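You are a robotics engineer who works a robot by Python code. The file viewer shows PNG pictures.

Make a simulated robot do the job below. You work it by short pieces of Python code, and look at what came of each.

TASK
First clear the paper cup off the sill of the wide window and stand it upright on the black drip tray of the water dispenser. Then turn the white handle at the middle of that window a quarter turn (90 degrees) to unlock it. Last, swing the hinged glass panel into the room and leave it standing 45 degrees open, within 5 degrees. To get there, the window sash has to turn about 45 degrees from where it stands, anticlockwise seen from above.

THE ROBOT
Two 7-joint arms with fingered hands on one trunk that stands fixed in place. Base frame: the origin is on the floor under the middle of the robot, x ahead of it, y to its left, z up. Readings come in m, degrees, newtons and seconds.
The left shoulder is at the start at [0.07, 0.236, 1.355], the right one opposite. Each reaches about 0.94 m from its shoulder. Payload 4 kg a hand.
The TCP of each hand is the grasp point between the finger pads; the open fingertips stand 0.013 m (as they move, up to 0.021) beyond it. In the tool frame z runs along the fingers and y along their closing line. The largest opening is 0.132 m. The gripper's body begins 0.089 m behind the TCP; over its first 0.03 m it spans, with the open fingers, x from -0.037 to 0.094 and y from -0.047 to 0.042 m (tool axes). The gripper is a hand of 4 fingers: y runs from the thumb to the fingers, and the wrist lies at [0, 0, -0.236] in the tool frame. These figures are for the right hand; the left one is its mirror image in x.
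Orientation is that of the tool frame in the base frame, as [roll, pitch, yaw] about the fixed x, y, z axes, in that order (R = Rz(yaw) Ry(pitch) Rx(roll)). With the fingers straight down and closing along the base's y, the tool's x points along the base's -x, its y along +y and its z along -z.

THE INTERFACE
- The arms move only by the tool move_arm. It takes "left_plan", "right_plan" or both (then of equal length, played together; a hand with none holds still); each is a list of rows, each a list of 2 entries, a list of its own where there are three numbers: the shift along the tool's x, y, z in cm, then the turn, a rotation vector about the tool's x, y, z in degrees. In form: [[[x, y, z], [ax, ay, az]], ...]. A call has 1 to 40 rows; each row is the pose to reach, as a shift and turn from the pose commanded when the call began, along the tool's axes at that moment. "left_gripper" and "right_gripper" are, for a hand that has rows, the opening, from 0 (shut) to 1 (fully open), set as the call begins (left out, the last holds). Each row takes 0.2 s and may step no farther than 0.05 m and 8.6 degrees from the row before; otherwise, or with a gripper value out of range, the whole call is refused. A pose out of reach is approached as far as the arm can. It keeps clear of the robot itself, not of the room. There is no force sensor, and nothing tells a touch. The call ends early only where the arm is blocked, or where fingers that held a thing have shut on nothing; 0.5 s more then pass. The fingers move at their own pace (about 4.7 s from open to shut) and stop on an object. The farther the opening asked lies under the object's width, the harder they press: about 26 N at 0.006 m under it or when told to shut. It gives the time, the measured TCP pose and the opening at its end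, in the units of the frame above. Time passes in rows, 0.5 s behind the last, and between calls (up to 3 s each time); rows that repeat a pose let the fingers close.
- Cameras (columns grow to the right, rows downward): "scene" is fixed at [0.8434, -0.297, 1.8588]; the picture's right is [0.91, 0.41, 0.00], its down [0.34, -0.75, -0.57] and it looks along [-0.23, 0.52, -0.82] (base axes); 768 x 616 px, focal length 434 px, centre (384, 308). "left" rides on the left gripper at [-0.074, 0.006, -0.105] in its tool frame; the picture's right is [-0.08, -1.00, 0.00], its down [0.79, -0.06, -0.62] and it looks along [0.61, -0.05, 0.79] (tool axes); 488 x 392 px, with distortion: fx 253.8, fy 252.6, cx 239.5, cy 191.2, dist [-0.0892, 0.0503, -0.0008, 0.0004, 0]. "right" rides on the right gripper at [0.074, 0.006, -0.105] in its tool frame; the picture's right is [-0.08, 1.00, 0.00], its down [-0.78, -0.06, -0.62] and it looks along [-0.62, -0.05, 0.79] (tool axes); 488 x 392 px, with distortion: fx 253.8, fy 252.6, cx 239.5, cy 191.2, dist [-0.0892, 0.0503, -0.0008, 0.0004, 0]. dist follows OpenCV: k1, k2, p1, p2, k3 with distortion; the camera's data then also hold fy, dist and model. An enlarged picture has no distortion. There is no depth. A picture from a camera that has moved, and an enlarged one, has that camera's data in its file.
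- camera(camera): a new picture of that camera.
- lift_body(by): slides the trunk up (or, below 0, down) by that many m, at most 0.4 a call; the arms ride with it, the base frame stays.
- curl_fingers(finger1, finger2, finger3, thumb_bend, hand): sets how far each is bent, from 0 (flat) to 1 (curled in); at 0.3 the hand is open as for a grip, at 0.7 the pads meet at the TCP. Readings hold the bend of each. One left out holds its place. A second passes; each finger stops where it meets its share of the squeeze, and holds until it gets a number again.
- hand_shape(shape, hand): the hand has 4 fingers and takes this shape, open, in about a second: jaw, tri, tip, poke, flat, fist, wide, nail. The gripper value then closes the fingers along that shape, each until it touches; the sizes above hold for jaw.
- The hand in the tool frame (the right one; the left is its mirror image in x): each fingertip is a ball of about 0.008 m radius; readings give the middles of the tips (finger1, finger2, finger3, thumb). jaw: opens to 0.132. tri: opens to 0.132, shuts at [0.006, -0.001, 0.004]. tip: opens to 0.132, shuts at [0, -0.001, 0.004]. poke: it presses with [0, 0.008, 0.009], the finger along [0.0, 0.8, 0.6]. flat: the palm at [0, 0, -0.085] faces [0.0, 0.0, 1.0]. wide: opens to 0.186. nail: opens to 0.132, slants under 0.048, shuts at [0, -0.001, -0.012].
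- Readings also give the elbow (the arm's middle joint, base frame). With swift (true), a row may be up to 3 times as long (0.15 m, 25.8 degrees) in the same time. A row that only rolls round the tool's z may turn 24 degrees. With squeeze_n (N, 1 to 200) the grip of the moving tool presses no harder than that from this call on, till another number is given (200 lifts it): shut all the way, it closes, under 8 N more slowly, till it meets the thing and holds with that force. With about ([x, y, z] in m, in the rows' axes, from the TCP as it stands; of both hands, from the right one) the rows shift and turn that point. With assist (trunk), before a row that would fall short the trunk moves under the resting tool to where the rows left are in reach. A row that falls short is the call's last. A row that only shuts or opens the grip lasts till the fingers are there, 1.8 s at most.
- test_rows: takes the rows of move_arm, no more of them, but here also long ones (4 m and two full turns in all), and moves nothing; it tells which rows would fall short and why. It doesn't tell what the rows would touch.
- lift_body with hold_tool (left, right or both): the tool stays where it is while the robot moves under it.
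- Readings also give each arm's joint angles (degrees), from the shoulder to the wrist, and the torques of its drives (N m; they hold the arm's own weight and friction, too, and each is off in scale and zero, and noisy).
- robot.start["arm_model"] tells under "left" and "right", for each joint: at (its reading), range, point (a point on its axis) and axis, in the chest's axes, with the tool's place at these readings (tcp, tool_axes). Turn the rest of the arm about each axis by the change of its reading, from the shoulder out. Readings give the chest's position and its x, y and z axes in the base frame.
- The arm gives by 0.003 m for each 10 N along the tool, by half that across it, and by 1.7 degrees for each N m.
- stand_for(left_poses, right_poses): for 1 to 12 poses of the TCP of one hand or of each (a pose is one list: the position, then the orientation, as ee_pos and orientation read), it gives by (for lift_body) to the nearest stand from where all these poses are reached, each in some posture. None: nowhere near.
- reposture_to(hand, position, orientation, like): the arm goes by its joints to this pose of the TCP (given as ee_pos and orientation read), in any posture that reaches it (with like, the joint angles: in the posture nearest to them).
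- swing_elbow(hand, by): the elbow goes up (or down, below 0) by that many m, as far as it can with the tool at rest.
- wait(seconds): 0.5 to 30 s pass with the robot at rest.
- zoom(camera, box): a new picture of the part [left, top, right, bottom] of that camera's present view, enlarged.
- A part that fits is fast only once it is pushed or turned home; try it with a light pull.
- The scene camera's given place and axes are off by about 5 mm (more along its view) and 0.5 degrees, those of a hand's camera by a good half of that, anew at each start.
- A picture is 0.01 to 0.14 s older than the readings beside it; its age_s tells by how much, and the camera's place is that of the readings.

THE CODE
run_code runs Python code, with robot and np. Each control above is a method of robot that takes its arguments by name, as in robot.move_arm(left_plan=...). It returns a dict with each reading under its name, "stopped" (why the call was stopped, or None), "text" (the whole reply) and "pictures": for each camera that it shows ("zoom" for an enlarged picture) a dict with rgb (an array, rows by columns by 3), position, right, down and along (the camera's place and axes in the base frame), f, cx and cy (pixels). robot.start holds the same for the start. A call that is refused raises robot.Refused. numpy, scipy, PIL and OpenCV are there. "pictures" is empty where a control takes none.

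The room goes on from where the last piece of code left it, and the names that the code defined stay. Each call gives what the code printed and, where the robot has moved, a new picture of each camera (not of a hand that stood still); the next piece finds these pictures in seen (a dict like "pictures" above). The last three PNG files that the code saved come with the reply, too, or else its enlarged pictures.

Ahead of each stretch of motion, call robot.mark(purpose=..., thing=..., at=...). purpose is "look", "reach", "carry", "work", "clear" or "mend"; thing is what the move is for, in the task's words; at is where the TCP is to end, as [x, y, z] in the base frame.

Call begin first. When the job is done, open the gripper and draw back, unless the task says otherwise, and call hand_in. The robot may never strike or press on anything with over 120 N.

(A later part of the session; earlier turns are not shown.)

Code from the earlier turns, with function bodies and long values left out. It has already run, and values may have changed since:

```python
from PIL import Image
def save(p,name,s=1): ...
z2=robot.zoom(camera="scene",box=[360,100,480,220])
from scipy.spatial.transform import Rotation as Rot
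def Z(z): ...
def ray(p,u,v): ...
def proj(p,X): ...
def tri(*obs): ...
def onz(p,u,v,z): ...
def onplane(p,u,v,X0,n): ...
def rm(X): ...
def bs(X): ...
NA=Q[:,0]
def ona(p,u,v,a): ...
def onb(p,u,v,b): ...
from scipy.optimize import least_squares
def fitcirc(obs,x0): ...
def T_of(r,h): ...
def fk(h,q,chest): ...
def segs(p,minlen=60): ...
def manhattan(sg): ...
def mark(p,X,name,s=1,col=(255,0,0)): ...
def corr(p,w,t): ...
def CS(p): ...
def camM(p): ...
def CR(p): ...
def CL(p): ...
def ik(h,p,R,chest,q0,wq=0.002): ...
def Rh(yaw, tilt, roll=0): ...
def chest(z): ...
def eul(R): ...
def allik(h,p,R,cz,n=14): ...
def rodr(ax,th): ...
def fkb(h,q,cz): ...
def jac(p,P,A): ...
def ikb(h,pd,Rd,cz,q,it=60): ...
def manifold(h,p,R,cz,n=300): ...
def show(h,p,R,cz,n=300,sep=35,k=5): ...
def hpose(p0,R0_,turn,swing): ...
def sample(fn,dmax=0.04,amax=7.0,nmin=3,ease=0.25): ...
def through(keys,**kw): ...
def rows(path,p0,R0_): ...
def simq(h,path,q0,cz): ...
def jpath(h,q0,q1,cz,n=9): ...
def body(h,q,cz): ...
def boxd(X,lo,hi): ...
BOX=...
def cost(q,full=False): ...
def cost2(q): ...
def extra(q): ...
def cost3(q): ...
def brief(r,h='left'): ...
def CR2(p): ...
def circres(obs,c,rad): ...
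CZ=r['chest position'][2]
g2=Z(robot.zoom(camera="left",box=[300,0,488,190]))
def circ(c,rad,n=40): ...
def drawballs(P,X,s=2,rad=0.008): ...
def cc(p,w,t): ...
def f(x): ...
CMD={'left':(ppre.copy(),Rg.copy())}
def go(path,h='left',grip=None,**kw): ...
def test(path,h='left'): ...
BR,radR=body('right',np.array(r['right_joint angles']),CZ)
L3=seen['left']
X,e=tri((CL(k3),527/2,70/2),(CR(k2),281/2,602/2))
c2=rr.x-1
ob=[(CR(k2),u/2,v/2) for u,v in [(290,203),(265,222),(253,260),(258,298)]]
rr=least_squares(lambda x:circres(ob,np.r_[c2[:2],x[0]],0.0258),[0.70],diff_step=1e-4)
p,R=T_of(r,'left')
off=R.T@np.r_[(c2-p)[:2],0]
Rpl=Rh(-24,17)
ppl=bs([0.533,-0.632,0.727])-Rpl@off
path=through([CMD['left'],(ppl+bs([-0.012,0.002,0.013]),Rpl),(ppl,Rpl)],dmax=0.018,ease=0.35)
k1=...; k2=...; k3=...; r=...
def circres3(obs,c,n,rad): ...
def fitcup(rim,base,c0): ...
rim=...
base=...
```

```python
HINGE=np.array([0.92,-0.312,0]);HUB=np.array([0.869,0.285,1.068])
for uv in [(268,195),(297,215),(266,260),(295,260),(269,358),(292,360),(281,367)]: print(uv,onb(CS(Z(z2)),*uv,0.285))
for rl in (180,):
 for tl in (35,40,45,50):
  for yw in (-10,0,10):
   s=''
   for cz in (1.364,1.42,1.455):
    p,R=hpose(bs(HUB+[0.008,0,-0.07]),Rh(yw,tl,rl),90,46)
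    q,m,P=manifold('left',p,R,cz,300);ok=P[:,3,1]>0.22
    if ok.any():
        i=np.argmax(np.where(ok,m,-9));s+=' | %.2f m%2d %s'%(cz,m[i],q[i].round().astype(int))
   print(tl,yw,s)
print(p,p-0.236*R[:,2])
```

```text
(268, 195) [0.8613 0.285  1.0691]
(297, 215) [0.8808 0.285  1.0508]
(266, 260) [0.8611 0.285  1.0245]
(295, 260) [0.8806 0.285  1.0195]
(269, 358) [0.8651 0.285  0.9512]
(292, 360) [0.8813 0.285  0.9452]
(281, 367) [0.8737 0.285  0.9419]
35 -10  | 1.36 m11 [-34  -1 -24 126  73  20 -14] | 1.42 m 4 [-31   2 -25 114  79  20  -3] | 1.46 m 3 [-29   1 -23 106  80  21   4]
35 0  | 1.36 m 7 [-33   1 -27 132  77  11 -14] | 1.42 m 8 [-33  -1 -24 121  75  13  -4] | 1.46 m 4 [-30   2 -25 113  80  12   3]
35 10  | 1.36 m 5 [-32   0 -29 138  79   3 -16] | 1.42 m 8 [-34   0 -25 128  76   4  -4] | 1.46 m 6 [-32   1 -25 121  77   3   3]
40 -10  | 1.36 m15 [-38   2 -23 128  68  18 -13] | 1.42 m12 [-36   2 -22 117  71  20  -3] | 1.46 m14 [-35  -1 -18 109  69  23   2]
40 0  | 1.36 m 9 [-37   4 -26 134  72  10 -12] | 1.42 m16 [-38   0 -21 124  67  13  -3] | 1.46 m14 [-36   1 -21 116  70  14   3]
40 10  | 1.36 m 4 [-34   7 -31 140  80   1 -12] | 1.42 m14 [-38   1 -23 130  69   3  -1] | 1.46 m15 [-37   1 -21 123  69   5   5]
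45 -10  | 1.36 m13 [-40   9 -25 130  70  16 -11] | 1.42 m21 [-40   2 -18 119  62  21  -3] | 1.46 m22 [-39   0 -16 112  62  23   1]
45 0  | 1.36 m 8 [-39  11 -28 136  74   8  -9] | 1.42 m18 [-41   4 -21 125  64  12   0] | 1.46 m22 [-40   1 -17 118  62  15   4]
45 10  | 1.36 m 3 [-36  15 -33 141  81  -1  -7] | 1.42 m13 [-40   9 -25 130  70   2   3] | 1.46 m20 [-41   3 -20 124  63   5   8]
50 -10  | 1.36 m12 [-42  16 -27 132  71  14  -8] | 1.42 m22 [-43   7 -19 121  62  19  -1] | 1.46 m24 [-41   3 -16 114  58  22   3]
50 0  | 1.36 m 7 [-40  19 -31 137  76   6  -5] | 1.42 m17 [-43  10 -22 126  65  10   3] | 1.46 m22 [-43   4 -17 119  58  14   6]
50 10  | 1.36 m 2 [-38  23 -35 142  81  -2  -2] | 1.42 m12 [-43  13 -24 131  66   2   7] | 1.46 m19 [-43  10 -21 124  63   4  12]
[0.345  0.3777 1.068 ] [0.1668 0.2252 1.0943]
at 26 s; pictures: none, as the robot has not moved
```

```python
CZ2=1.44
Rhg=Rh(-3,42,180);phg=bs(HUB+[0.002,0,-0.068])+0.011*Rhg[:,2]
phpre=phg-0.11*Rhg[:,2]-0.03*NA
for nm,(p,R) in [('pre',(phpre,Rhg)),('g',(phg,Rhg)),('45',hpose(phg,Rhg,45,0)),('90',hpose(phg,Rhg,90,0)),('90/20',hpose(phg,Rhg,90,20)),('90/35',hpose(phg,Rhg,90,35)),('90/46',hpose(phg,Rhg,90,46))]:
    print(nm,rm(p));show('left',p,R,CZ2,300,35,4)
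hd=bs([np.cos(np.radians(-24)),np.sin(np.radians(-24)),0])
keys=[CMD['left'],(ppl-0.075*hd,Rpl),(ppl-0.125*hd+[0,0,0.004],Rh(-25,18)),(bs([0.385,-0.46,0.74]),Rh(-42,30)),(bs([0.47,-0.25,0.72]),Rh(-50,50))]
pathA=through(keys,dmax=0.04)
sq=simq('left',pathA,r['left_joint angles'],CZ)
B,rad=body('left',np.array([s[0] for s in sq]),CZ)
for i in range(0,len(sq)):
    print(i,rm(pathA[i][0]),sq[i][0].round(),round(sq[i][1],4),'disp %.3f'%(boxd(rm(B[i]),[0.51,-0.79,0],[0.85,-0.475,0.98])-rad).min(),'right %.3f'%(np.linalg.norm(B[i][:,None]-BR[0][None],axis=2)-rad[:,None]-radR[None]).min())
```

```text
pre [0.7675 0.2889 1.0662]
     m 35 [-31  29  61 105 -49 -40 -27] elb [-0.06  0.43  1.18]
     m 35 [ 25 112 -88 108  11 -26  33] elb [0.03 0.57 1.53]
     m 32 [  67  115 -112  108   -2  -25   20] elb [-0.04  0.56  1.48]
     m 31 [-10 115 -68 107  23 -28  44] elb [0.11 0.56 1.56]
g [0.8792 0.2846 0.9926]
     m 55 [ 36  92 -90  77   3 -15  32] elb [0.09 0.59 1.42]
     m 55 [  1  92 -56  77   4 -15  33] elb [0.09 0.59 1.43]
     m 50 [-15  39  44  75 -32 -32 -43] elb [0.03 0.47 1.19]
     m 45 [  8  22  67  75 -32 -49 -83] elb [0.13 0.4  1.13]
45 [0.8792 0.2314 1.015 ]
     m 48 [-18  83 -43  63  35  12  66] elb [0.08 0.58 1.37]
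     m 44 [-19  47  41  62 -39  10  -5] elb [0.02 0.5  1.22]
     m 43 [ 13  85 -81  61  41   9  72] elb [0.09 0.58 1.38]
     m 30 [  43   84 -117   60   45    5   77] elb [0.11 0.58 1.38]
90 [0.8792 0.2096 1.0684]
     m 48 [-17  50  21  50  -6  50  46] elb [0.04 0.51 1.23]
     m 44 [-16  56  -3  46  30  48  76] elb [0.05 0.52 1.24]
     m 39 [ -8  47  38  41 -43  45  14] elb [0.07 0.5  1.21]
     m 23 [  1  57 -38  28  61  41 106] elb [0.1  0.52 1.24]
90/20 [0.7032 0.1642 1.0684]
     m 30 [-36   7  42 104  -9  17  24] elb [-0.11  0.3   1.15]
     m 17 [-49  30  19 103  29  14  43] elb [-0.13  0.42  1.22]
     m 16 [-15  -6  68 102 -44  10   6] elb [-0.01  0.23  1.1 ]
     m 14 [-50  60 -14  98  69  -1  61] elb [-0.05  0.53  1.3 ]
90/35 [0.5873 0.0919 1.0684]
     m 20 [-45  22  -9 118  60   5  20] elb [-0.14  0.36  1.19]
     m 13 [-44  -9  17 121  20  13   8] elb [-0.14  0.19  1.17]
90/46 [0.5164 0.021  1.0684]
     m 20 [-38  -2 -17 118  62  17   0] elb [-0.12  0.22  1.15]
0 [ 0.5373 -0.6293  0.727 ] [  77.  -15.  -93.   38.  -21.  -72. -152.] 0.0 disp -0.089 right 0.094
1 [ 0.5249 -0.6238  0.727 ] [  77.  -14.  -92.   42.  -23.  -75. -151.] 0.0 disp -0.077 right 0.092
2 [ 0.5043 -0.6146  0.727 ] [  76.  -13.  -91.   48.  -25.  -80. -150.] 0.0 disp -0.056 right 0.091
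3 [ 0.4754 -0.6018  0.727 ] [  74.  -11.  -89.   55.  -27.  -86. -148.] 0.0 disp -0.028 right 0.094
4 [ 0.44   -0.5882  0.7293] [  72.  -11.  -87.   61.  -29.  -92. -148.] 0.0 disp 0.007 right 0.098
5 [ 0.4138 -0.5618  0.7333] [  68.   -6.  -81.   74.  -33.  -97. -149.] 0.0 disp 0.029 right 0.093
6 [ 0.3975 -0.5275  0.7368] [  63.   -0.  -74.   88.  -37. -100. -153.] 0.0 disp 0.041 right 0.107
7 [ 0.3877 -0.4907  0.7392] [  55.    4.  -67.  100.  -41. -102. -160.] 0.0 disp 0.056 right 0.132
8 [ 0.3851 -0.4526  0.74  ] [  46.    8.  -58.  111.  -43. -102. -169.] 0.0 disp 0.076 right 0.163
9 [ 0.3893 -0.4147  0.739 ] [  32.    2.  -41.  117.  -59. -107. -172.] 0.0029 disp 0.102 right 0.195
10 [ 0.3989 -0.3778  0.7366] [  18.  -17.  -18.  122.  -84. -114. -172.] 0.0422 disp 0.134 right 0.228
11 [ 0.4129 -0.3424  0.7333] [  12.  -23.   -7.  128.  -84. -113. -172.] 0.1227 disp 0.136 right 0.260
12 [ 0.4303 -0.3089  0.7292] [   9.  -23.    2.  134.  -83. -109. -172.] 0.1841 disp 0.133 right 0.317
13 [ 0.4467 -0.2824  0.7254] [   7.  -23.    9.  138.  -76. -105. -172.] 0.2574 disp 0.151 right 0.358
14 [ 0.4594 -0.2642  0.7224] [   6.  -23.   14.  141.  -68. -102. -172.] 0.3188 disp 0.175 right 0.391
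15 [ 0.4673 -0.2535  0.7206] [   5.  -23.   17.  142.  -62. -101. -172.] 0.3623 disp 0.194 right 0.413
16 [ 0.47 -0.25  0.72] [   5.  -23.   17.  143.  -60. -100. -172.] 0.3777 disp 0.201 right 0.421
at 26 s; pictures: none, as the robot has not moved
```

```python
qm,mm,Pm=manifold('left',phpre,Rhg,CZ2,800)
def evalj(q0,q1,cz):
    qs=q0+np.linspace(0,1,15)[:,None]*(q1-q0);p,R,_,_=fkb('left',qs,cz)
    d=p[-1]-p[0];d/=np.linalg.norm(d);v=p-p[0];dev=np.linalg.norm(v-np.outer(v@d,d),axis=1).max()
    B,rad=body('left',qs,cz);Br=rm(B)
    return np.array([dev,np.linalg.norm(np.diff(p,axis=0),axis=1).sum(),np.degrees(Rot.from_matrix(R[1:]@R[:-1].transpose(0,2,1)).magnitude().sum()),min(p[0,2],p[-1,2])-p[:,2].min(),(boxd(Br,*BOX['bottle'])-rad).min(),(Br[...,0]+rad).max()])
for tail in ([(bs([0.39,-0.52,0.74]),Rh(-36,17))],[(bs([0.388,-0.48,0.74]),Rh(-42,17)),(bs([0.49,-0.31,0.735]),Rh(-44,17))],[(bs([0.388,-0.48,0.74]),Rh(-42,17)),(bs([0.49,-0.31,0.735]),Rh(-44,17)),(bs([0.66,-0.10,0.70]),Rh(-22,25))]):
    pathA=through(keys[:3]+tail,dmax=0.04);ok=test(pathA)
    sq=simq('left',pathA,r['left_joint angles'],CZ);q0=sq[-1][0];print(q0.round(),sq[-1][1])
    ev=np.array([evalj(q0,q,CZ2) for q in qm]);sc=ev[:,1]+ev[:,2]/400+np.maximum(0,20-mm)*0.02;ch=[]
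    for i in np.argsort(sc):
        if all(np.abs(qm[i]-qm[j]).max()>30 for j in ch): ch.append(i)
    for i in ch[:7]: print('   ',qm[i].round(),ev[i].round(3),Pm[i,3].round(2))
```

```text
7 every row is in reach
left fingertips at the last pose, as now bent (base frame): [[0.65, -0.061, 0.761], [0.644, -0.062, 0.739], [0.637, -0.064, 0.717], [0.652, -0.129, 0.739]]
[  68.    2.  -85.   92.  -35. -100. -147.] 5.466143470531497e-16
    [  63.  114. -110.  108.   -1.  -25.   22.] [  0.21    1.03  201.479   0.044  -0.005   0.861] [-0.04  0.57  1.48]
    [ 33. 112. -93. 108.   9. -25.  31.] [  0.219   1.043 204.535   0.119   0.007   0.812] [0.02 0.57 1.52]
    [-14.  20.  70. 104. -59. -50. -42.] [  0.191   1.017 218.357   0.036  -0.024   0.834] [0.01 0.38 1.13]
    [  93.  122. -123.  108.  -13.  -26.   10.] [  0.238   1.07  198.394   0.     -0.007   0.912] [-0.09  0.55  1.41]
    [  3. 113. -75. 107.  18. -27.  40.] [  0.245   1.086 207.568   0.177   0.029   0.796] [0.08 0.57 1.55]
    [-44.  37.  56. 106. -40. -35. -17.] [  0.222   1.057 224.204   0.143   0.007   0.796] [-0.1   0.47  1.24]
    [-27. 120. -60. 107.  29. -30.  51.] [  0.276   1.172 213.137   0.222   0.025   0.796] [0.16 0.55 1.56]
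15 every row is in reach
left fingertips at the last pose, as now bent (base frame): [[0.577, 0.156, 0.755], [0.57, 0.156, 0.733], [0.563, 0.156, 0.711], [0.569, 0.089, 0.734]]
[  75.   43.  -95.  134.  -48.  -92. -128.] 3.9243228275998896e-16
    [  86.  119. -120.  108.  -10.  -26.   13.] [  0.115   0.727 207.969   0.      0.136   0.832] [-0.07  0.55  1.43]
    [  55.  113. -105.  108.    2.  -25.   24.] [  0.126   0.737 211.095   0.048   0.137   0.797] [-0.02  0.57  1.49]
    [ 25. 112. -87. 108.  11. -26.  33.] [  0.154   0.766 213.754   0.091   0.138   0.796] [0.03 0.57 1.53]
    [-46.  38.  56. 106. -39. -34. -16.] [  0.143   0.8   218.397   0.042   0.095   0.796] [-0.1   0.47  1.25]
    [ -7. 115. -69. 107.  22. -28.  43.] [  0.182   0.808 216.469   0.123   0.138   0.796] [0.1  0.56 1.56]
    [ 117.  132. -127.  107.  -27.  -29.   -3.] [  0.159   0.781 204.981   0.      0.135   0.87 ] [-0.11  0.51  1.33]
    [-38. 123. -57. 106.  34. -32.  56.] [  0.202   0.882 221.48    0.141   0.138   0.796] [0.19 0.54 1.56]
24 left hand would fall short: row 22, 23, 24 (row 22: joint 3 at its end (1 is at the shoulder); short by 0.01 m and 1.0 degrees; another posture of the arm reaches the last pose; with assist the robot looks for a place from which the rows are in reach)
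left fingertips at the last pose, as now bent (base frame): [[0.539, 0.428, 0.719], [0.53, 0.424, 0.698], [0.521, 0.421, 0.677], [0.555, 0.362, 0.699]]
[ 128.   51. -147.  138.  -51.  -74.  -85.] 0.13465153256535656
    [ 107.  127. -126.  107.  -21.  -27.    3.] [  0.077   0.55  189.313   0.      0.234   0.832] [-0.1   0.53  1.37]
    [  76.  117. -116.  108.   -6.  -25.   17.] [  0.119   0.588 193.222   0.028   0.234   0.797] [-0.06  0.56  1.46]
    [  45.  112. -100.  108.    5.  -25.   27.] [  0.164   0.646 196.675   0.067   0.234   0.796] [-0.    0.57  1.51]
    [ 15. 112. -82. 107.  14. -26.  36.] [  0.201   0.705 199.644   0.097   0.234   0.796] [0.05 0.57 1.54]
    [-16. 117. -65. 107.  25. -29.  46.] [  0.228   0.771 203.141   0.121   0.234   0.796] [0.12 0.56 1.56]
    [ 139.  145. -123.  106.  -42.  -36.  -19.] [  0.124   0.596 185.289   0.      0.234   0.869] [-0.09  0.46  1.23]
    [-46. 127. -56. 106.  39. -34.  60.] [  0.246   0.907 212.786   0.137   0.234   0.796] [0.22 0.53 1.56]
at 26 s; pictures: scene
```

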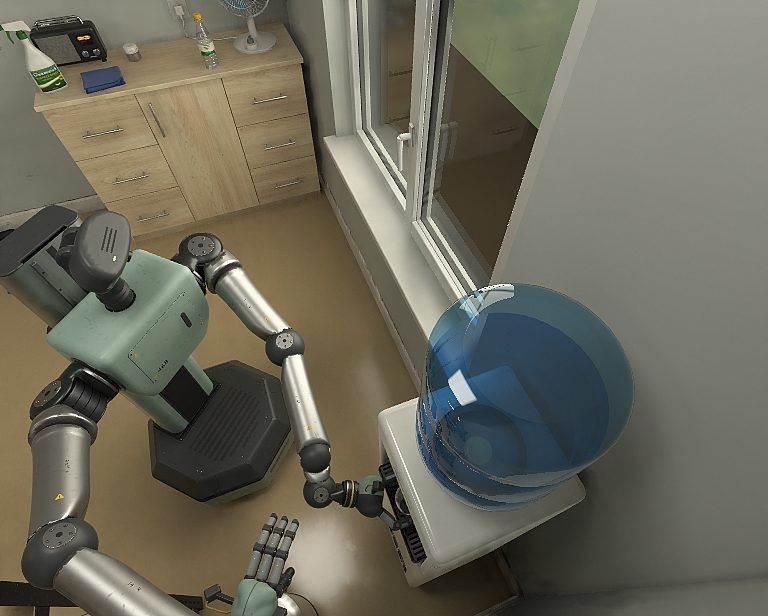

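```python
robot.mark(purpose="clear",thing="paper cup",at=bs([0.49,-0.31,0.735]).tolist())
r=go([CMD['left']],grip=0.65,squeeze_n=200);print(r['left_fingertips'])
k2=Z(robot.zoom(camera="right",box=[125,110,315,270]));k3=Z(robot.zoom(camera="left",box=[20,20,460,370]))
save((255*(k2['rgb']/255.)**0.6).astype(np.uint8),'b.png',2);save((255*(k3['rgb']/255.)**0.6).astype(np.uint8),'c.png',2)
```

```text
stopped None t 27.6 left room [ 0.5422 -0.6333  0.7262] eul [179.0, 73.0, -160.0] open 0.0849 
 q [77.2, -15.3, -93.8, 36.6, -20.9, -70.5, -152.6] tau [22.41, -3.16, 5.11, 0.96, 1.29, -0.45, -0.15] 
 elb [0.3876, 0.1143, 0.8913] chest [0.0043, -0.0014, 0.9641] bend [0.44, 0.44, 0.44, 0.45]
 err [ 0.0008 -0.0021 -0.0008] [-0.0437 -0.0026  0.2924]
[[-0.0227, 0.0498, 0.005], [-0.0003, 0.0498, 0.0052], [0.0233, 0.0492, 0.005], [0.0004, -0.053, 0.0019]]
at 28 s; pictures: scene, left, b.png, c.png
```

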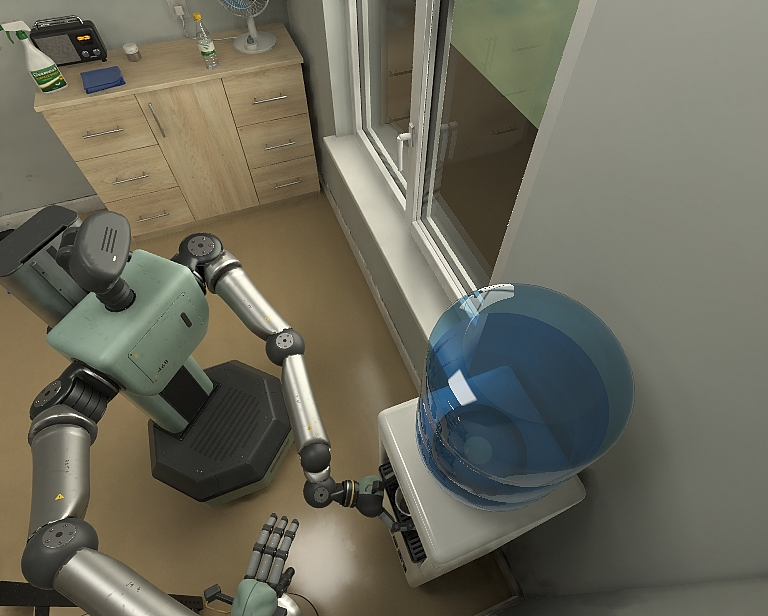

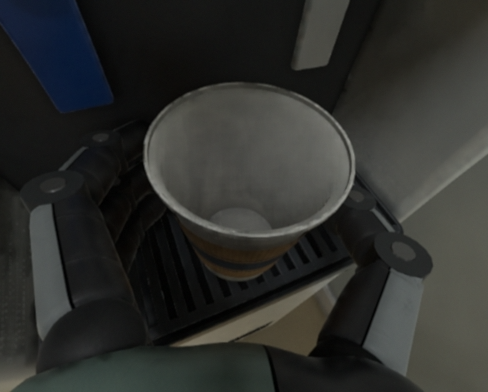

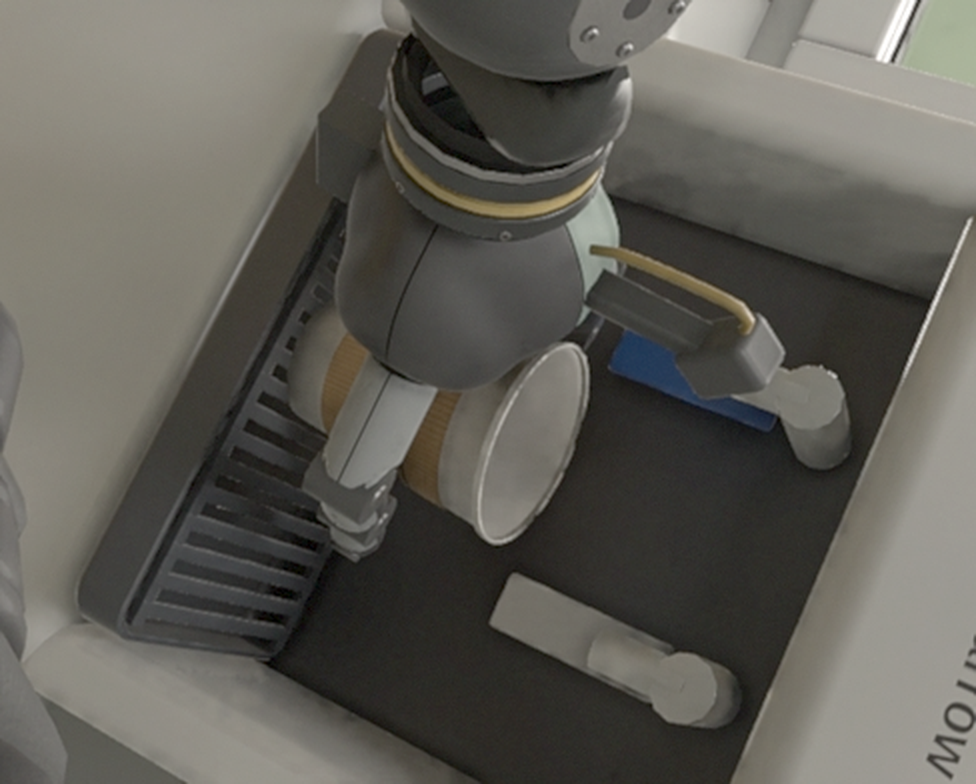

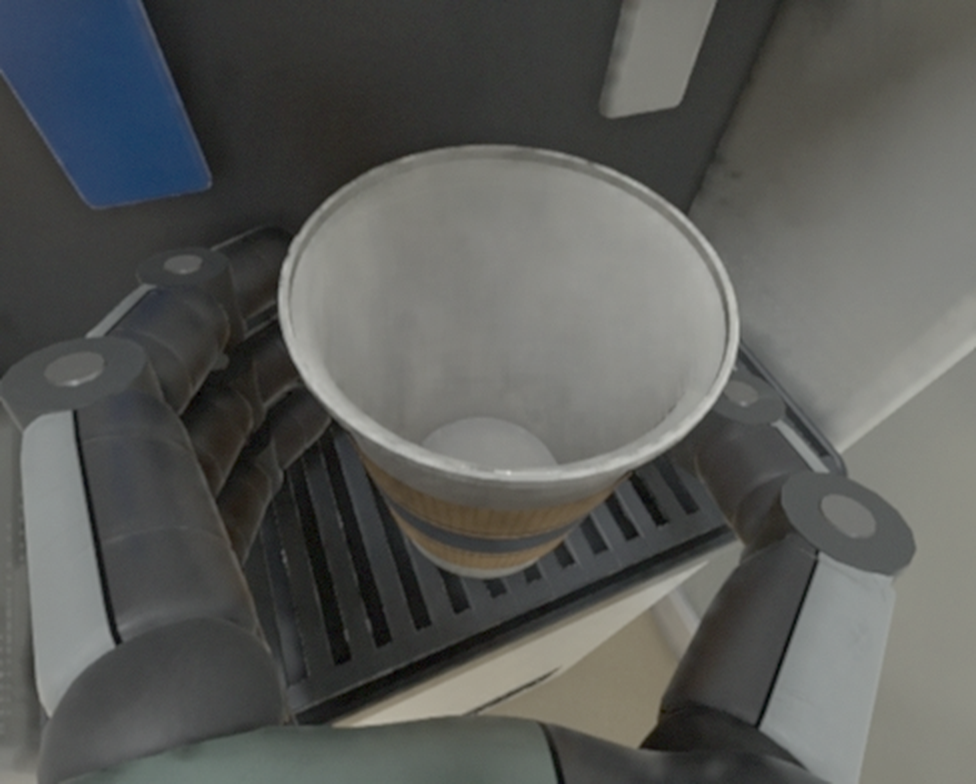

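```python
keys=[CMD['left'],(ppl-0.04*hd,Rpl),(ppl-0.08*hd,Rpl),(ppl-0.125*hd+[0,0,0.004],Rh(-25,17)),(bs([0.383,-0.48,0.74]),Rh(-42,17)),(bs([0.49,-0.30,0.735]),Rh(-44,17))]
pathA=through(keys,dmax=0.036,ease=0.35)
if test(pathA):
    r=go(pathA)
    k2=Z(robot.zoom(camera="right",box=[125,110,315,270]));save((255*(k2['rgb']/255.)**0.6).astype(np.uint8),'b.png',2)
    kcup=Z(robot.zoom(camera="scene",box=[330,450,460,570]));save(kcup,'a.png')
```

```text
20 every row is in reach
left fingertips at the last pose, as now bent (base frame): [[0.569, 0.185, 0.755], [0.563, 0.184, 0.733], [0.556, 0.184, 0.711], [0.562, 0.081, 0.734]]
stopped None t 32.5 left room [ 0.4889 -0.299   0.7341] eul [179.9, 72.8, -179.0] open 0.085 
 q [77.4, 44.8, -98.8, 135.5, -45.1, -92.4, -128.3] tau [13.82, 0.24, 7.9, 2.43, 0.78, -0.89, -0.17] 
 elb [0.3299, 0.4592, 0.9032] chest [0.0044, -0.0001, 0.966] bend [0.44, 0.44, 0.44, 0.45]
 err [-0.0011  0.001  -0.0009] [-0.1     0.2     0.0002]
at 33 s; pictures: scene, left, b.png, a.png
```

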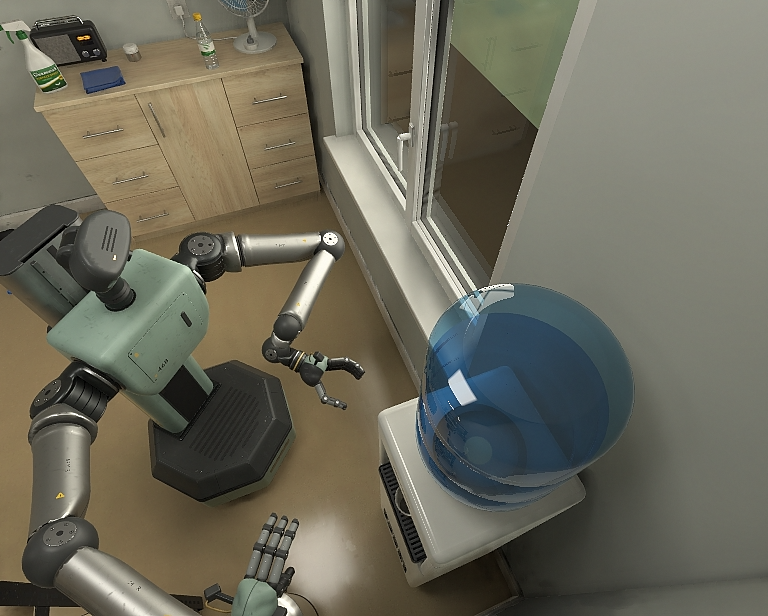

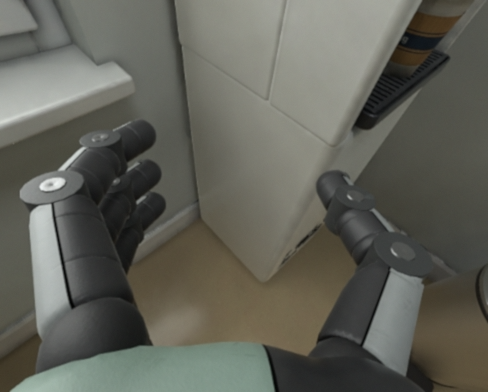

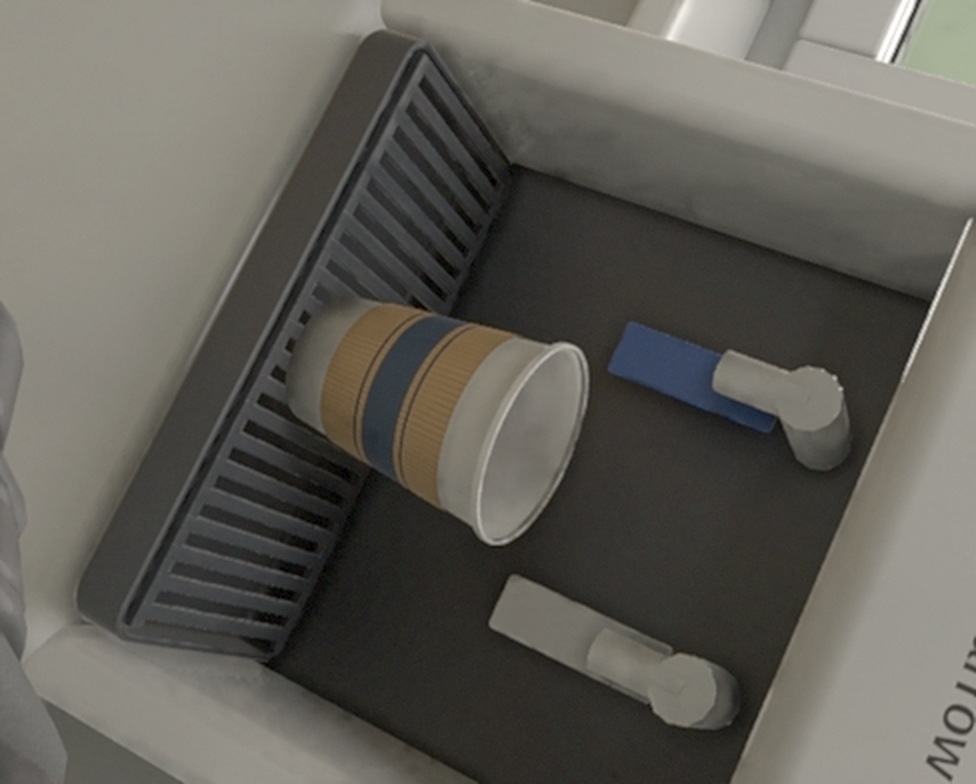

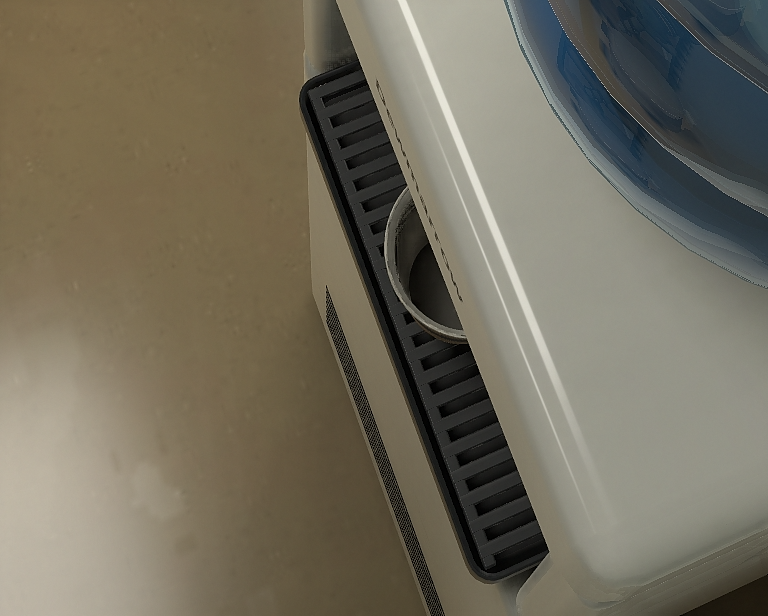

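```python
Rhg=Rh(-2,42,180);phg=bs([0.873,0.285,1.068-0.075]);phpre=phg-0.085*Rhg[:,2]-0.03*NA
robot.mark(purpose="reach",thing="white handle of the window",at=phg.tolist())
r=robot.lift_body(by=0.4);print(r['stopped'],r['chest position'],r['right_joint torques'])
if r['stopped'] is None:
    r=robot.lift_body(by=0.075);brief(r);brief(r,'right')
CZ2=r['chest position'][2];q0=np.array(r['left_joint angles'])
qm,mm,Pm=manifold('left',phpre,Rhg,CZ2,600)
for j1 in(-40,-30,-20):
    i=np.argmin(np.abs(qm-[j1,35,55,100,-40,-35,-25]).dot([3,1,1,1,1,1,1]));print(qm[i].round(),evalj(q0,qm[i],CZ2),Pm[i,3])
    if j1==-30: qh=qm[i]
jpath('left',q0,qh,CZ2)
```

```text
None [0.0054, -0.0009, 1.3649] [30.77, -3.01, 6.76, -3.42, 0.2, 1.24, 0.03]
stopped None t 39.0 left room [ 0.489  -0.3009  1.2091] eul [179.7, 72.9, -179.0] open 0.085 
 q [77.9, 44.6, -99.7, 135.6, -44.5, -92.6, -128.3] tau [13.87, 0.97, 7.81, 2.85, 0.77, -0.84, -0.17] 
 elb [0.3327, 0.4556, 1.3817] chest [0.0057, -0.0008, 1.4398] bend [0.44, 0.44, 0.44, 0.45]
stopped None t 39.0 right room [ 0.2469 -0.6471  1.3556] eul [119.2, 7.6, -170.7] open 0.1317 
 q [115.0, 38.2, -131.2, 48.2, -69.5, 92.1, 6.1] tau [30.93, -2.76, 6.9, -3.64, 0.11, 1.16, 0.02] 
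 elb [0.3414, -0.4326, 1.5426] chest [0.0057, -0.0008, 1.4398] bend [0.3, 0.3, 0.3, 0.3]
[-40.  37.  53. 103. -37. -36. -20.] [  0.1482   0.8221 218.1979   0.0262   0.0931   0.8119] [-0.0828  0.4656  1.2264]
[-34.  33.  55. 102. -41. -38. -26.] [  0.1516   0.8409 217.0957   0.0134   0.0843   0.8237] [-0.0694  0.4477  1.2002]
[-34.  33.  55. 102. -41. -38. -26.] [  0.1516   0.8409 217.0957   0.0134   0.0843   0.8237] [-0.0694  0.4477  1.2002]
  tcp [ 0.489 -0.297  1.21 ] dir [ 0.69 -0.66 -0.29] wr [ 0.33 -0.14  1.28] elb [0.56 0.09 1.38]
  tcp [ 0.484 -0.332  1.207] dir [ 0.64 -0.67 -0.38] wr [ 0.33 -0.17  1.3 ] elb [0.55 0.09 1.32]
  tcp [ 0.505 -0.348  1.202] dir [ 0.6  -0.66 -0.45] wr [ 0.36 -0.19  1.31] elb [0.52 0.11 1.27]
  tcp [ 0.552 -0.338  1.188] dir [ 0.58 -0.63 -0.52] wr [ 0.42 -0.19  1.31] elb [0.5  0.13 1.23]
  tcp [ 0.618 -0.294  1.157] dir [ 0.58 -0.58 -0.57] wr [ 0.48 -0.16  1.29] elb [0.46 0.17 1.19]
  tcp [ 0.688 -0.207  1.112] dir [ 0.6  -0.5  -0.62] wr [ 0.55 -0.09  1.26] elb [0.42 0.22 1.17]
  tcp [ 0.746 -0.076  1.066] dir [ 0.64 -0.39 -0.66] wr [0.59 0.01 1.22] elb [0.37 0.27 1.16]
  tcp [0.779 0.094 1.037] dir [ 0.69 -0.22 -0.68] wr [0.62 0.15 1.2 ] elb [0.32 0.32 1.17]
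  tcp [0.78  0.287 1.05 ] dir [ 0.74 -0.03 -0.67] wr [0.6  0.29 1.21] elb [0.27 0.37 1.2 ]
at 39 s; pictures: scene, right, left
```

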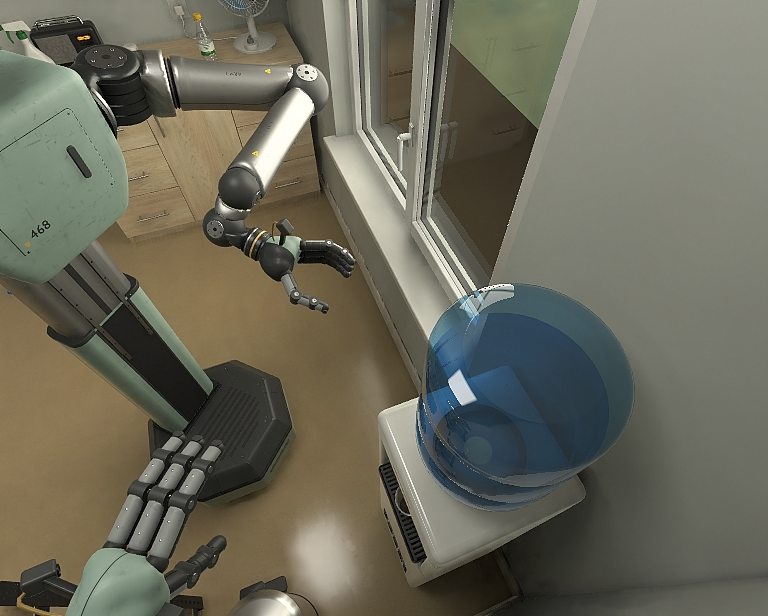

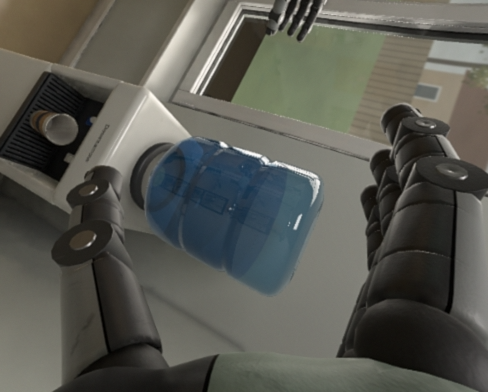

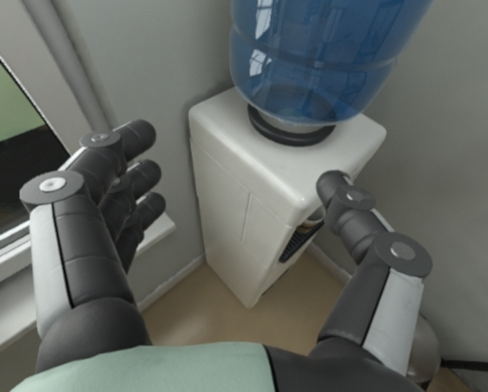

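```python
qh=np.array([-41,37,53,103,-37,-36,-19.])
r=robot.reposture_to(hand="left",position=phpre.tolist(),orientation=eul(Rhg).tolist(),like=qh.tolist());brief(r);CMD['left']=(phpre.copy(),Rhg.copy());print(rm(phpre))
m1=Z(robot.zoom(camera="scene",box=[330,85,455,195]));m2=Z(robot.zoom(camera="left",box=[110,60,370,290]))
save(m1,'a.png');save(m2,'b.png',2)
```

```text
stopped None t 44.6 left room [0.7794 0.2878 1.049 ] eul [179.9, -47.8, 42.9] open 0.085 
 q [-40.6, 37.4, 53.1, 102.3, -37.6, -35.4, -19.6] tau [-1.75, 11.66, 8.18, 5.95, 1.54, 0.22, -0.1] 
 elb [-0.085, 0.4637, 1.2301] chest [0.0024, -0.0002, 1.4408] bend [0.44, 0.44, 0.44, 0.45]
[0.7799 0.2872 1.0499]
at 45 s; pictures: scene, right, left, a.png, b.png
```

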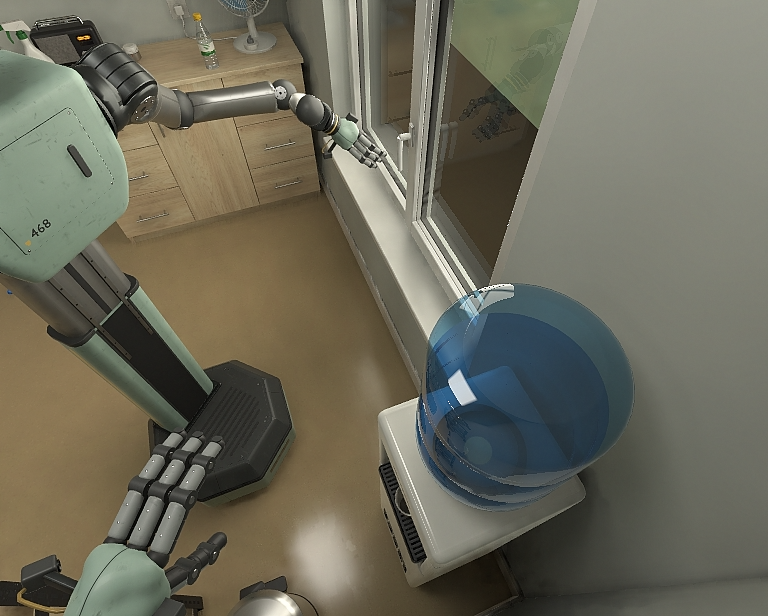

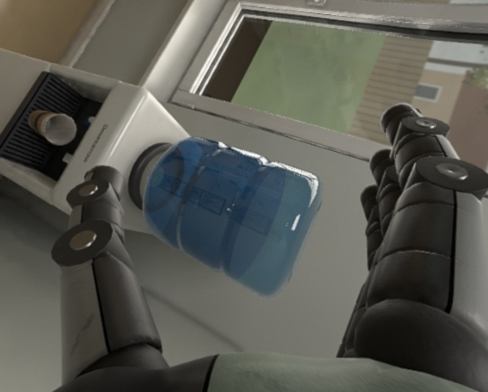

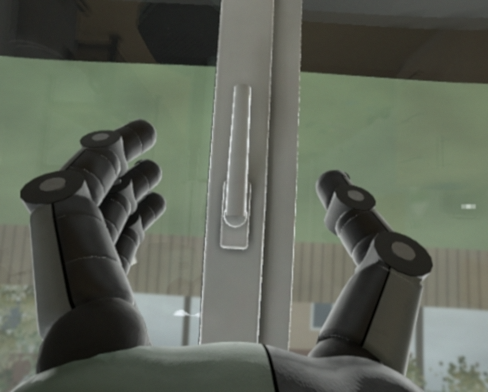

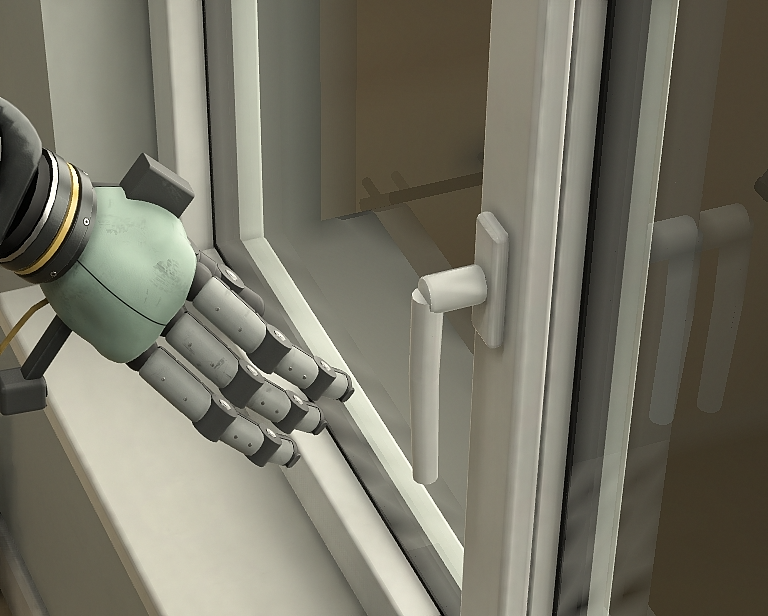

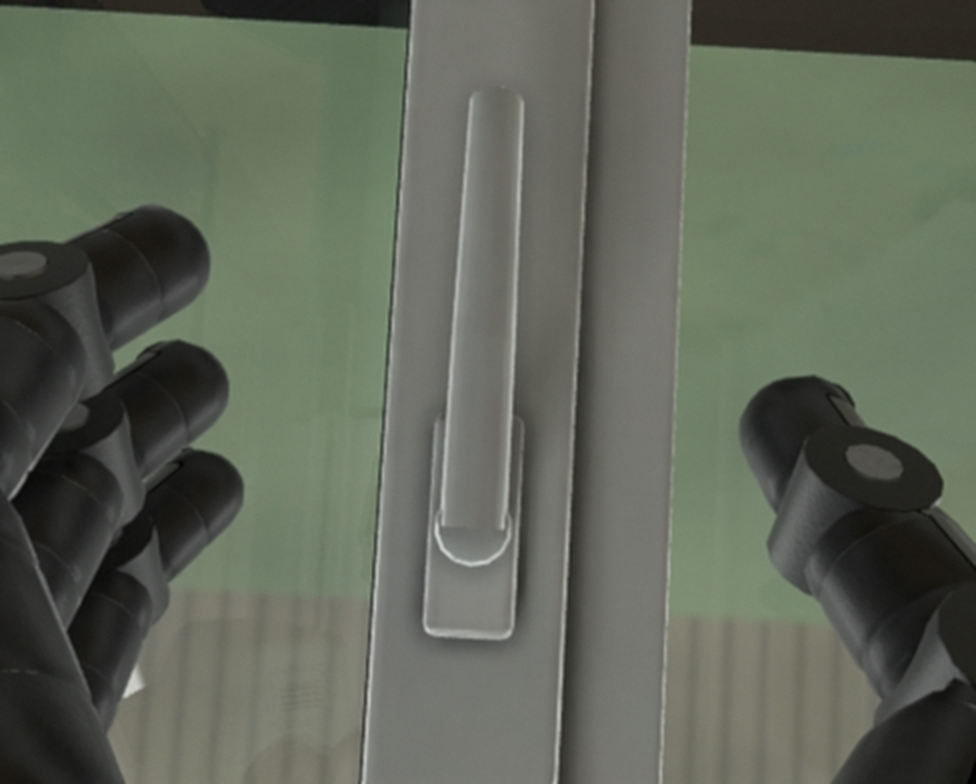

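```python
L4=seen['left'];R4=seen['right'];S4=seen['scene'];rhpre=r
M1,M2=CS(m1),CL(m2)
X,e=tri((M2,473/2,531/2),(M1,425,294));print('hub end',rm(X),e)
X,e=tri((M2,497/2,91/2),(M1,425,477));print('lever tip',rm(X),e)
X,e=tri((M2,426/2,636/2),(M1,494,240));print('plate top R',rm(X),e)
X,e=tri((M2,512/2,638/2),(M1,479,214));print('plate top L',rm(X),e)
print('plate centre',ona(M2,473.5/2,528/2,0.903))
for u,v in [(447,420),(514,420),(456,280),(519,280),(463,180),(522,180),(469,100),(524,100)]: print((u,v),ona(M2,u/2,v/2,0.87))
print('sash edges',ona(M2,582/2,280/2,0.917),ona(M2,394/2,280/2,0.917))
for u,v in [(425,330),(424,380),(425,420),(425,450)]: print('bar',onb(M1,u,v,0.285))
p,R=T_of(r,'left');tl_=p+np.array(r['left_fingertips'])@R.T
Image.fromarray(drawballs(M1,tl_,1)).save('a.png');Image.fromarray(drawballs(M2,tl_,2)).save('b.png')
m3=Z(robot.zoom(camera="right",box=[155,55,255,135]));save(m3,'c.png',2)
print('sash hinge edge',ona(CL(g2),590/2,452/2,0.917),'barrel edges',ona(CL(g2),657/2,338/2,0.917),ona(CL(g2),716/2,345/2,0.917))
```

```text
hub end [0.8695 0.2855 1.0688] [0.0003, 0.0003]
lever tip [0.8732 0.2858 0.9453] [0.0011, 0.0011]
plate top R [0.9029 0.2724 1.102 ] [0.0009, 0.0009]
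plate top L [0.9054 0.2987 1.1014] [0.0011, 0.0011]
plate centre [0.903  0.2855 1.069 ]
(447, 420) [0.87   0.2769 1.0394]
(514, 420) [0.87   0.2951 1.0383]
(456, 280) [0.87   0.277  1.0005]
(519, 280) [0.87   0.2944 0.9994]
(463, 180) [0.87   0.2773 0.972 ]
(522, 180) [0.87   0.2937 0.9711]
(469, 100) [0.87   0.2776 0.9489]
(524, 100) [0.87  0.293 0.948]
sash edges [0.917  0.3169 0.985 ] [0.917  0.2543 0.9887]
bar [0.87   0.285  1.0463]
bar [0.8704 0.285  1.0141]
bar [0.8719 0.285  0.9871]
bar [0.8725 0.285  0.9663]
sash hinge edge [ 0.917  -0.306   0.6707] barrel edges [ 0.917  -0.3022  0.7053] [ 0.917  -0.3193  0.704 ]
at 45 s; pictures: a.png, b.png, c.png
```

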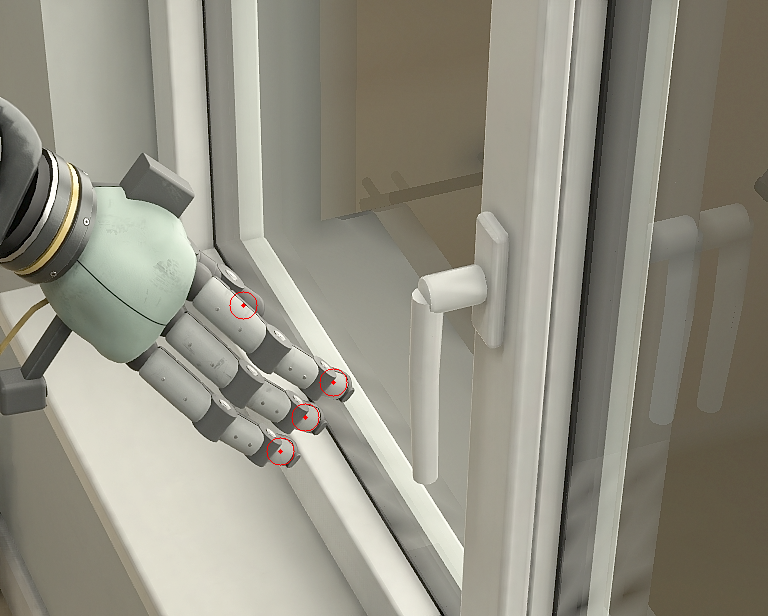

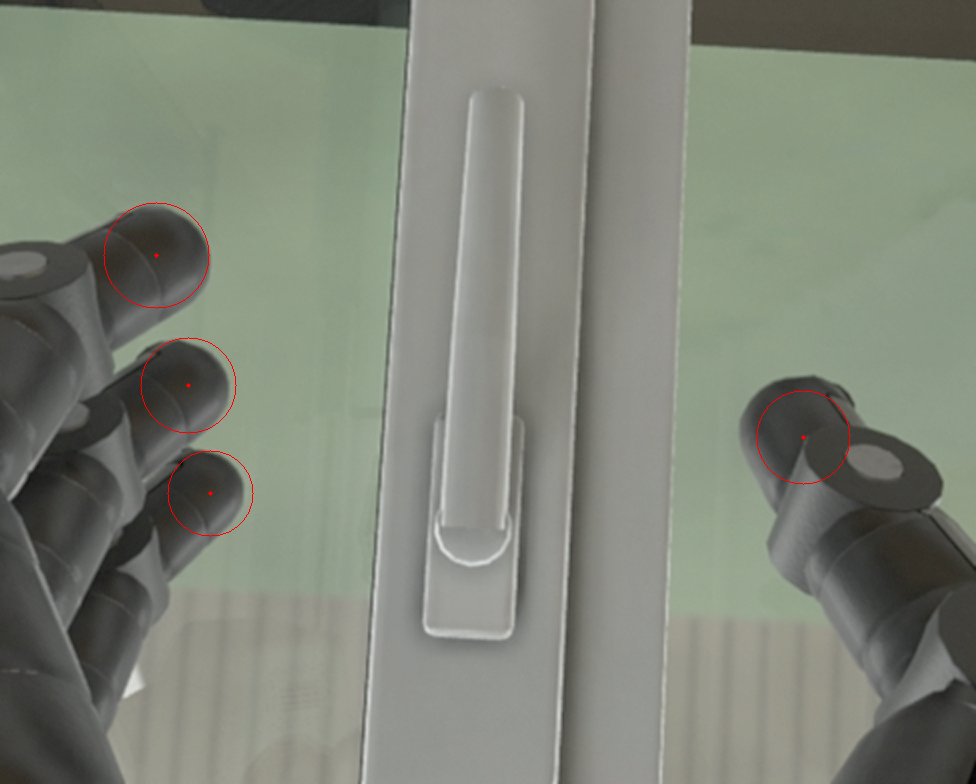

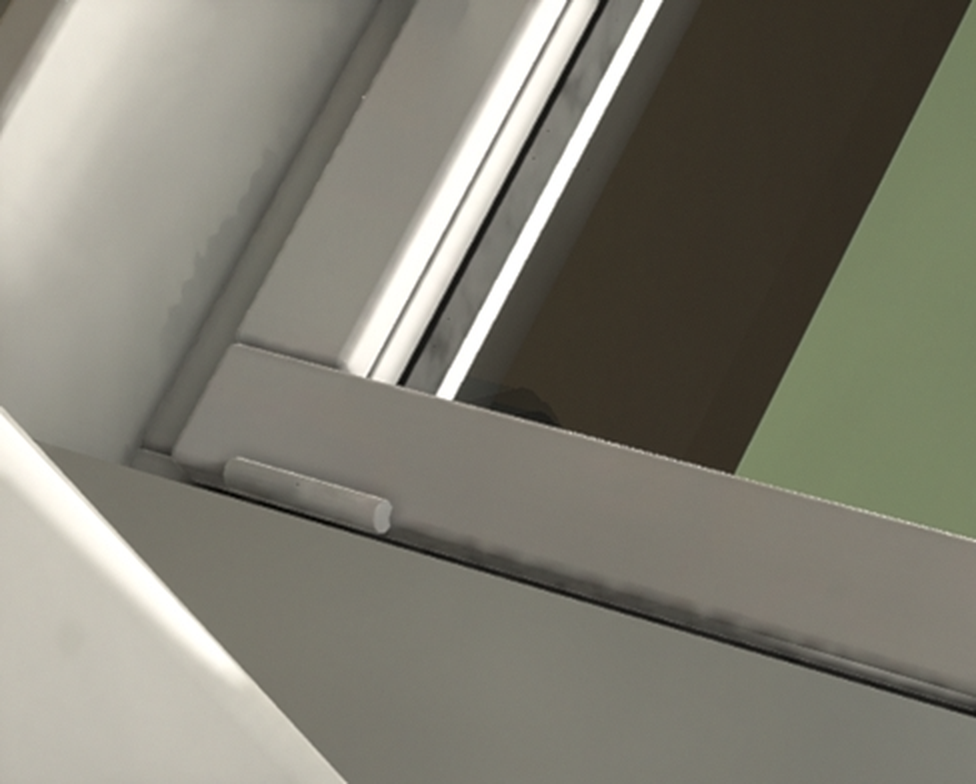

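```python
def vline(*obs):
    A=[];b=[]
    for p,u,v in obs:
        o,d=ray(p,u,v);o=rm(o);d=rm(d);n=np.array([-d[1],d[0]]);n/=np.linalg.norm(n);A.append(n);b.append(n@o[:2])
    return np.linalg.lstsq(np.array(A),np.array(b),rcond=None)[0]
hg=vline((CL(g2),686/2,341/2),(CL(g2),925/2,0),(CR(m3),383/2,515/2),(CR(m3),240/2,473/2));print(hg)
HINGE=np.r_[hg,0];HUB=np.array([0.8695,0.2855,1.069])
phg=bs([0.8745,0.2838,1.069-0.077])
pa=[(phg-0.03*Rhg[:,2],Rhg),(phg,Rhg)]
pt=[hpose(phg,Rhg,t,0) for t in np.linspace(0,90,11)[1:]]
ps=[hpose(phg,Rhg,90,s) for s in np.linspace(0,47,21)[1:]]
test(pa+pt+ps)
sq=simq('left',pa+pt+ps,r['left_joint angles'],CZ2)
for q,e,P in sq[1::3]: print(q.round(),round(e,4),P[3])
```

```text
[ 0.9085 -0.3016]
32 left hand would fall short: row 26 (row 26: the arm would meet the robot's body; short by 0.011 m and 1.0 degrees; another posture of the arm reaches the last pose; with assist the robot looks for a place from which the rows are in reach)
left fingertips at the last pose, as now bent (base frame): [[0.368, 0.365, 1.121], [0.35, 0.379, 1.121], [0.333, 0.394, 1.121], [0.349, 0.382, 1.018]]
[-24.  47.  36.  77. -27. -28. -27.] 0.0 [0.0043 0.5052 1.2267]
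[-19.  43.  45.  69. -40. -10. -17.] 0.0 [0.018  0.4917 1.2071]
[-12.  42.  50.  58. -50.   8. -10.] 0.0 [0.0422 0.4879 1.1986]
[ -4.  44.  51.  41. -59.  28.  -4.] 0.0 [0.0743 0.4957 1.2051]
[ -5.  28.  68.  59. -63.  18.  -0.] 0.0 [0.0583 0.4268 1.1469]
[ -7.  10.  75.  83. -60.   9.   4.] 0.0 [0.0404 0.3271 1.1038]
[ -7.  -6.  78.  99. -56.   5.   3.] 0.0 [0.0361 0.231  1.0925]
[ -6. -22.  80. 111. -51.   4.  -1.] 0.0 [0.0414 0.1371 1.1067]
[-33. -23.  41. 120. -10.  12.   3.] 0.0037 [-0.0876  0.1205  1.1525]
[-42. -23.  17. 123.  15.  16.  -2.] 0.0 [-0.122   0.11    1.1795]
[-42. -23.  -1. 121.  36.  22.  -8.] 0.0 [-0.1189  0.101   1.1817]
at 45 s; pictures: scene
```

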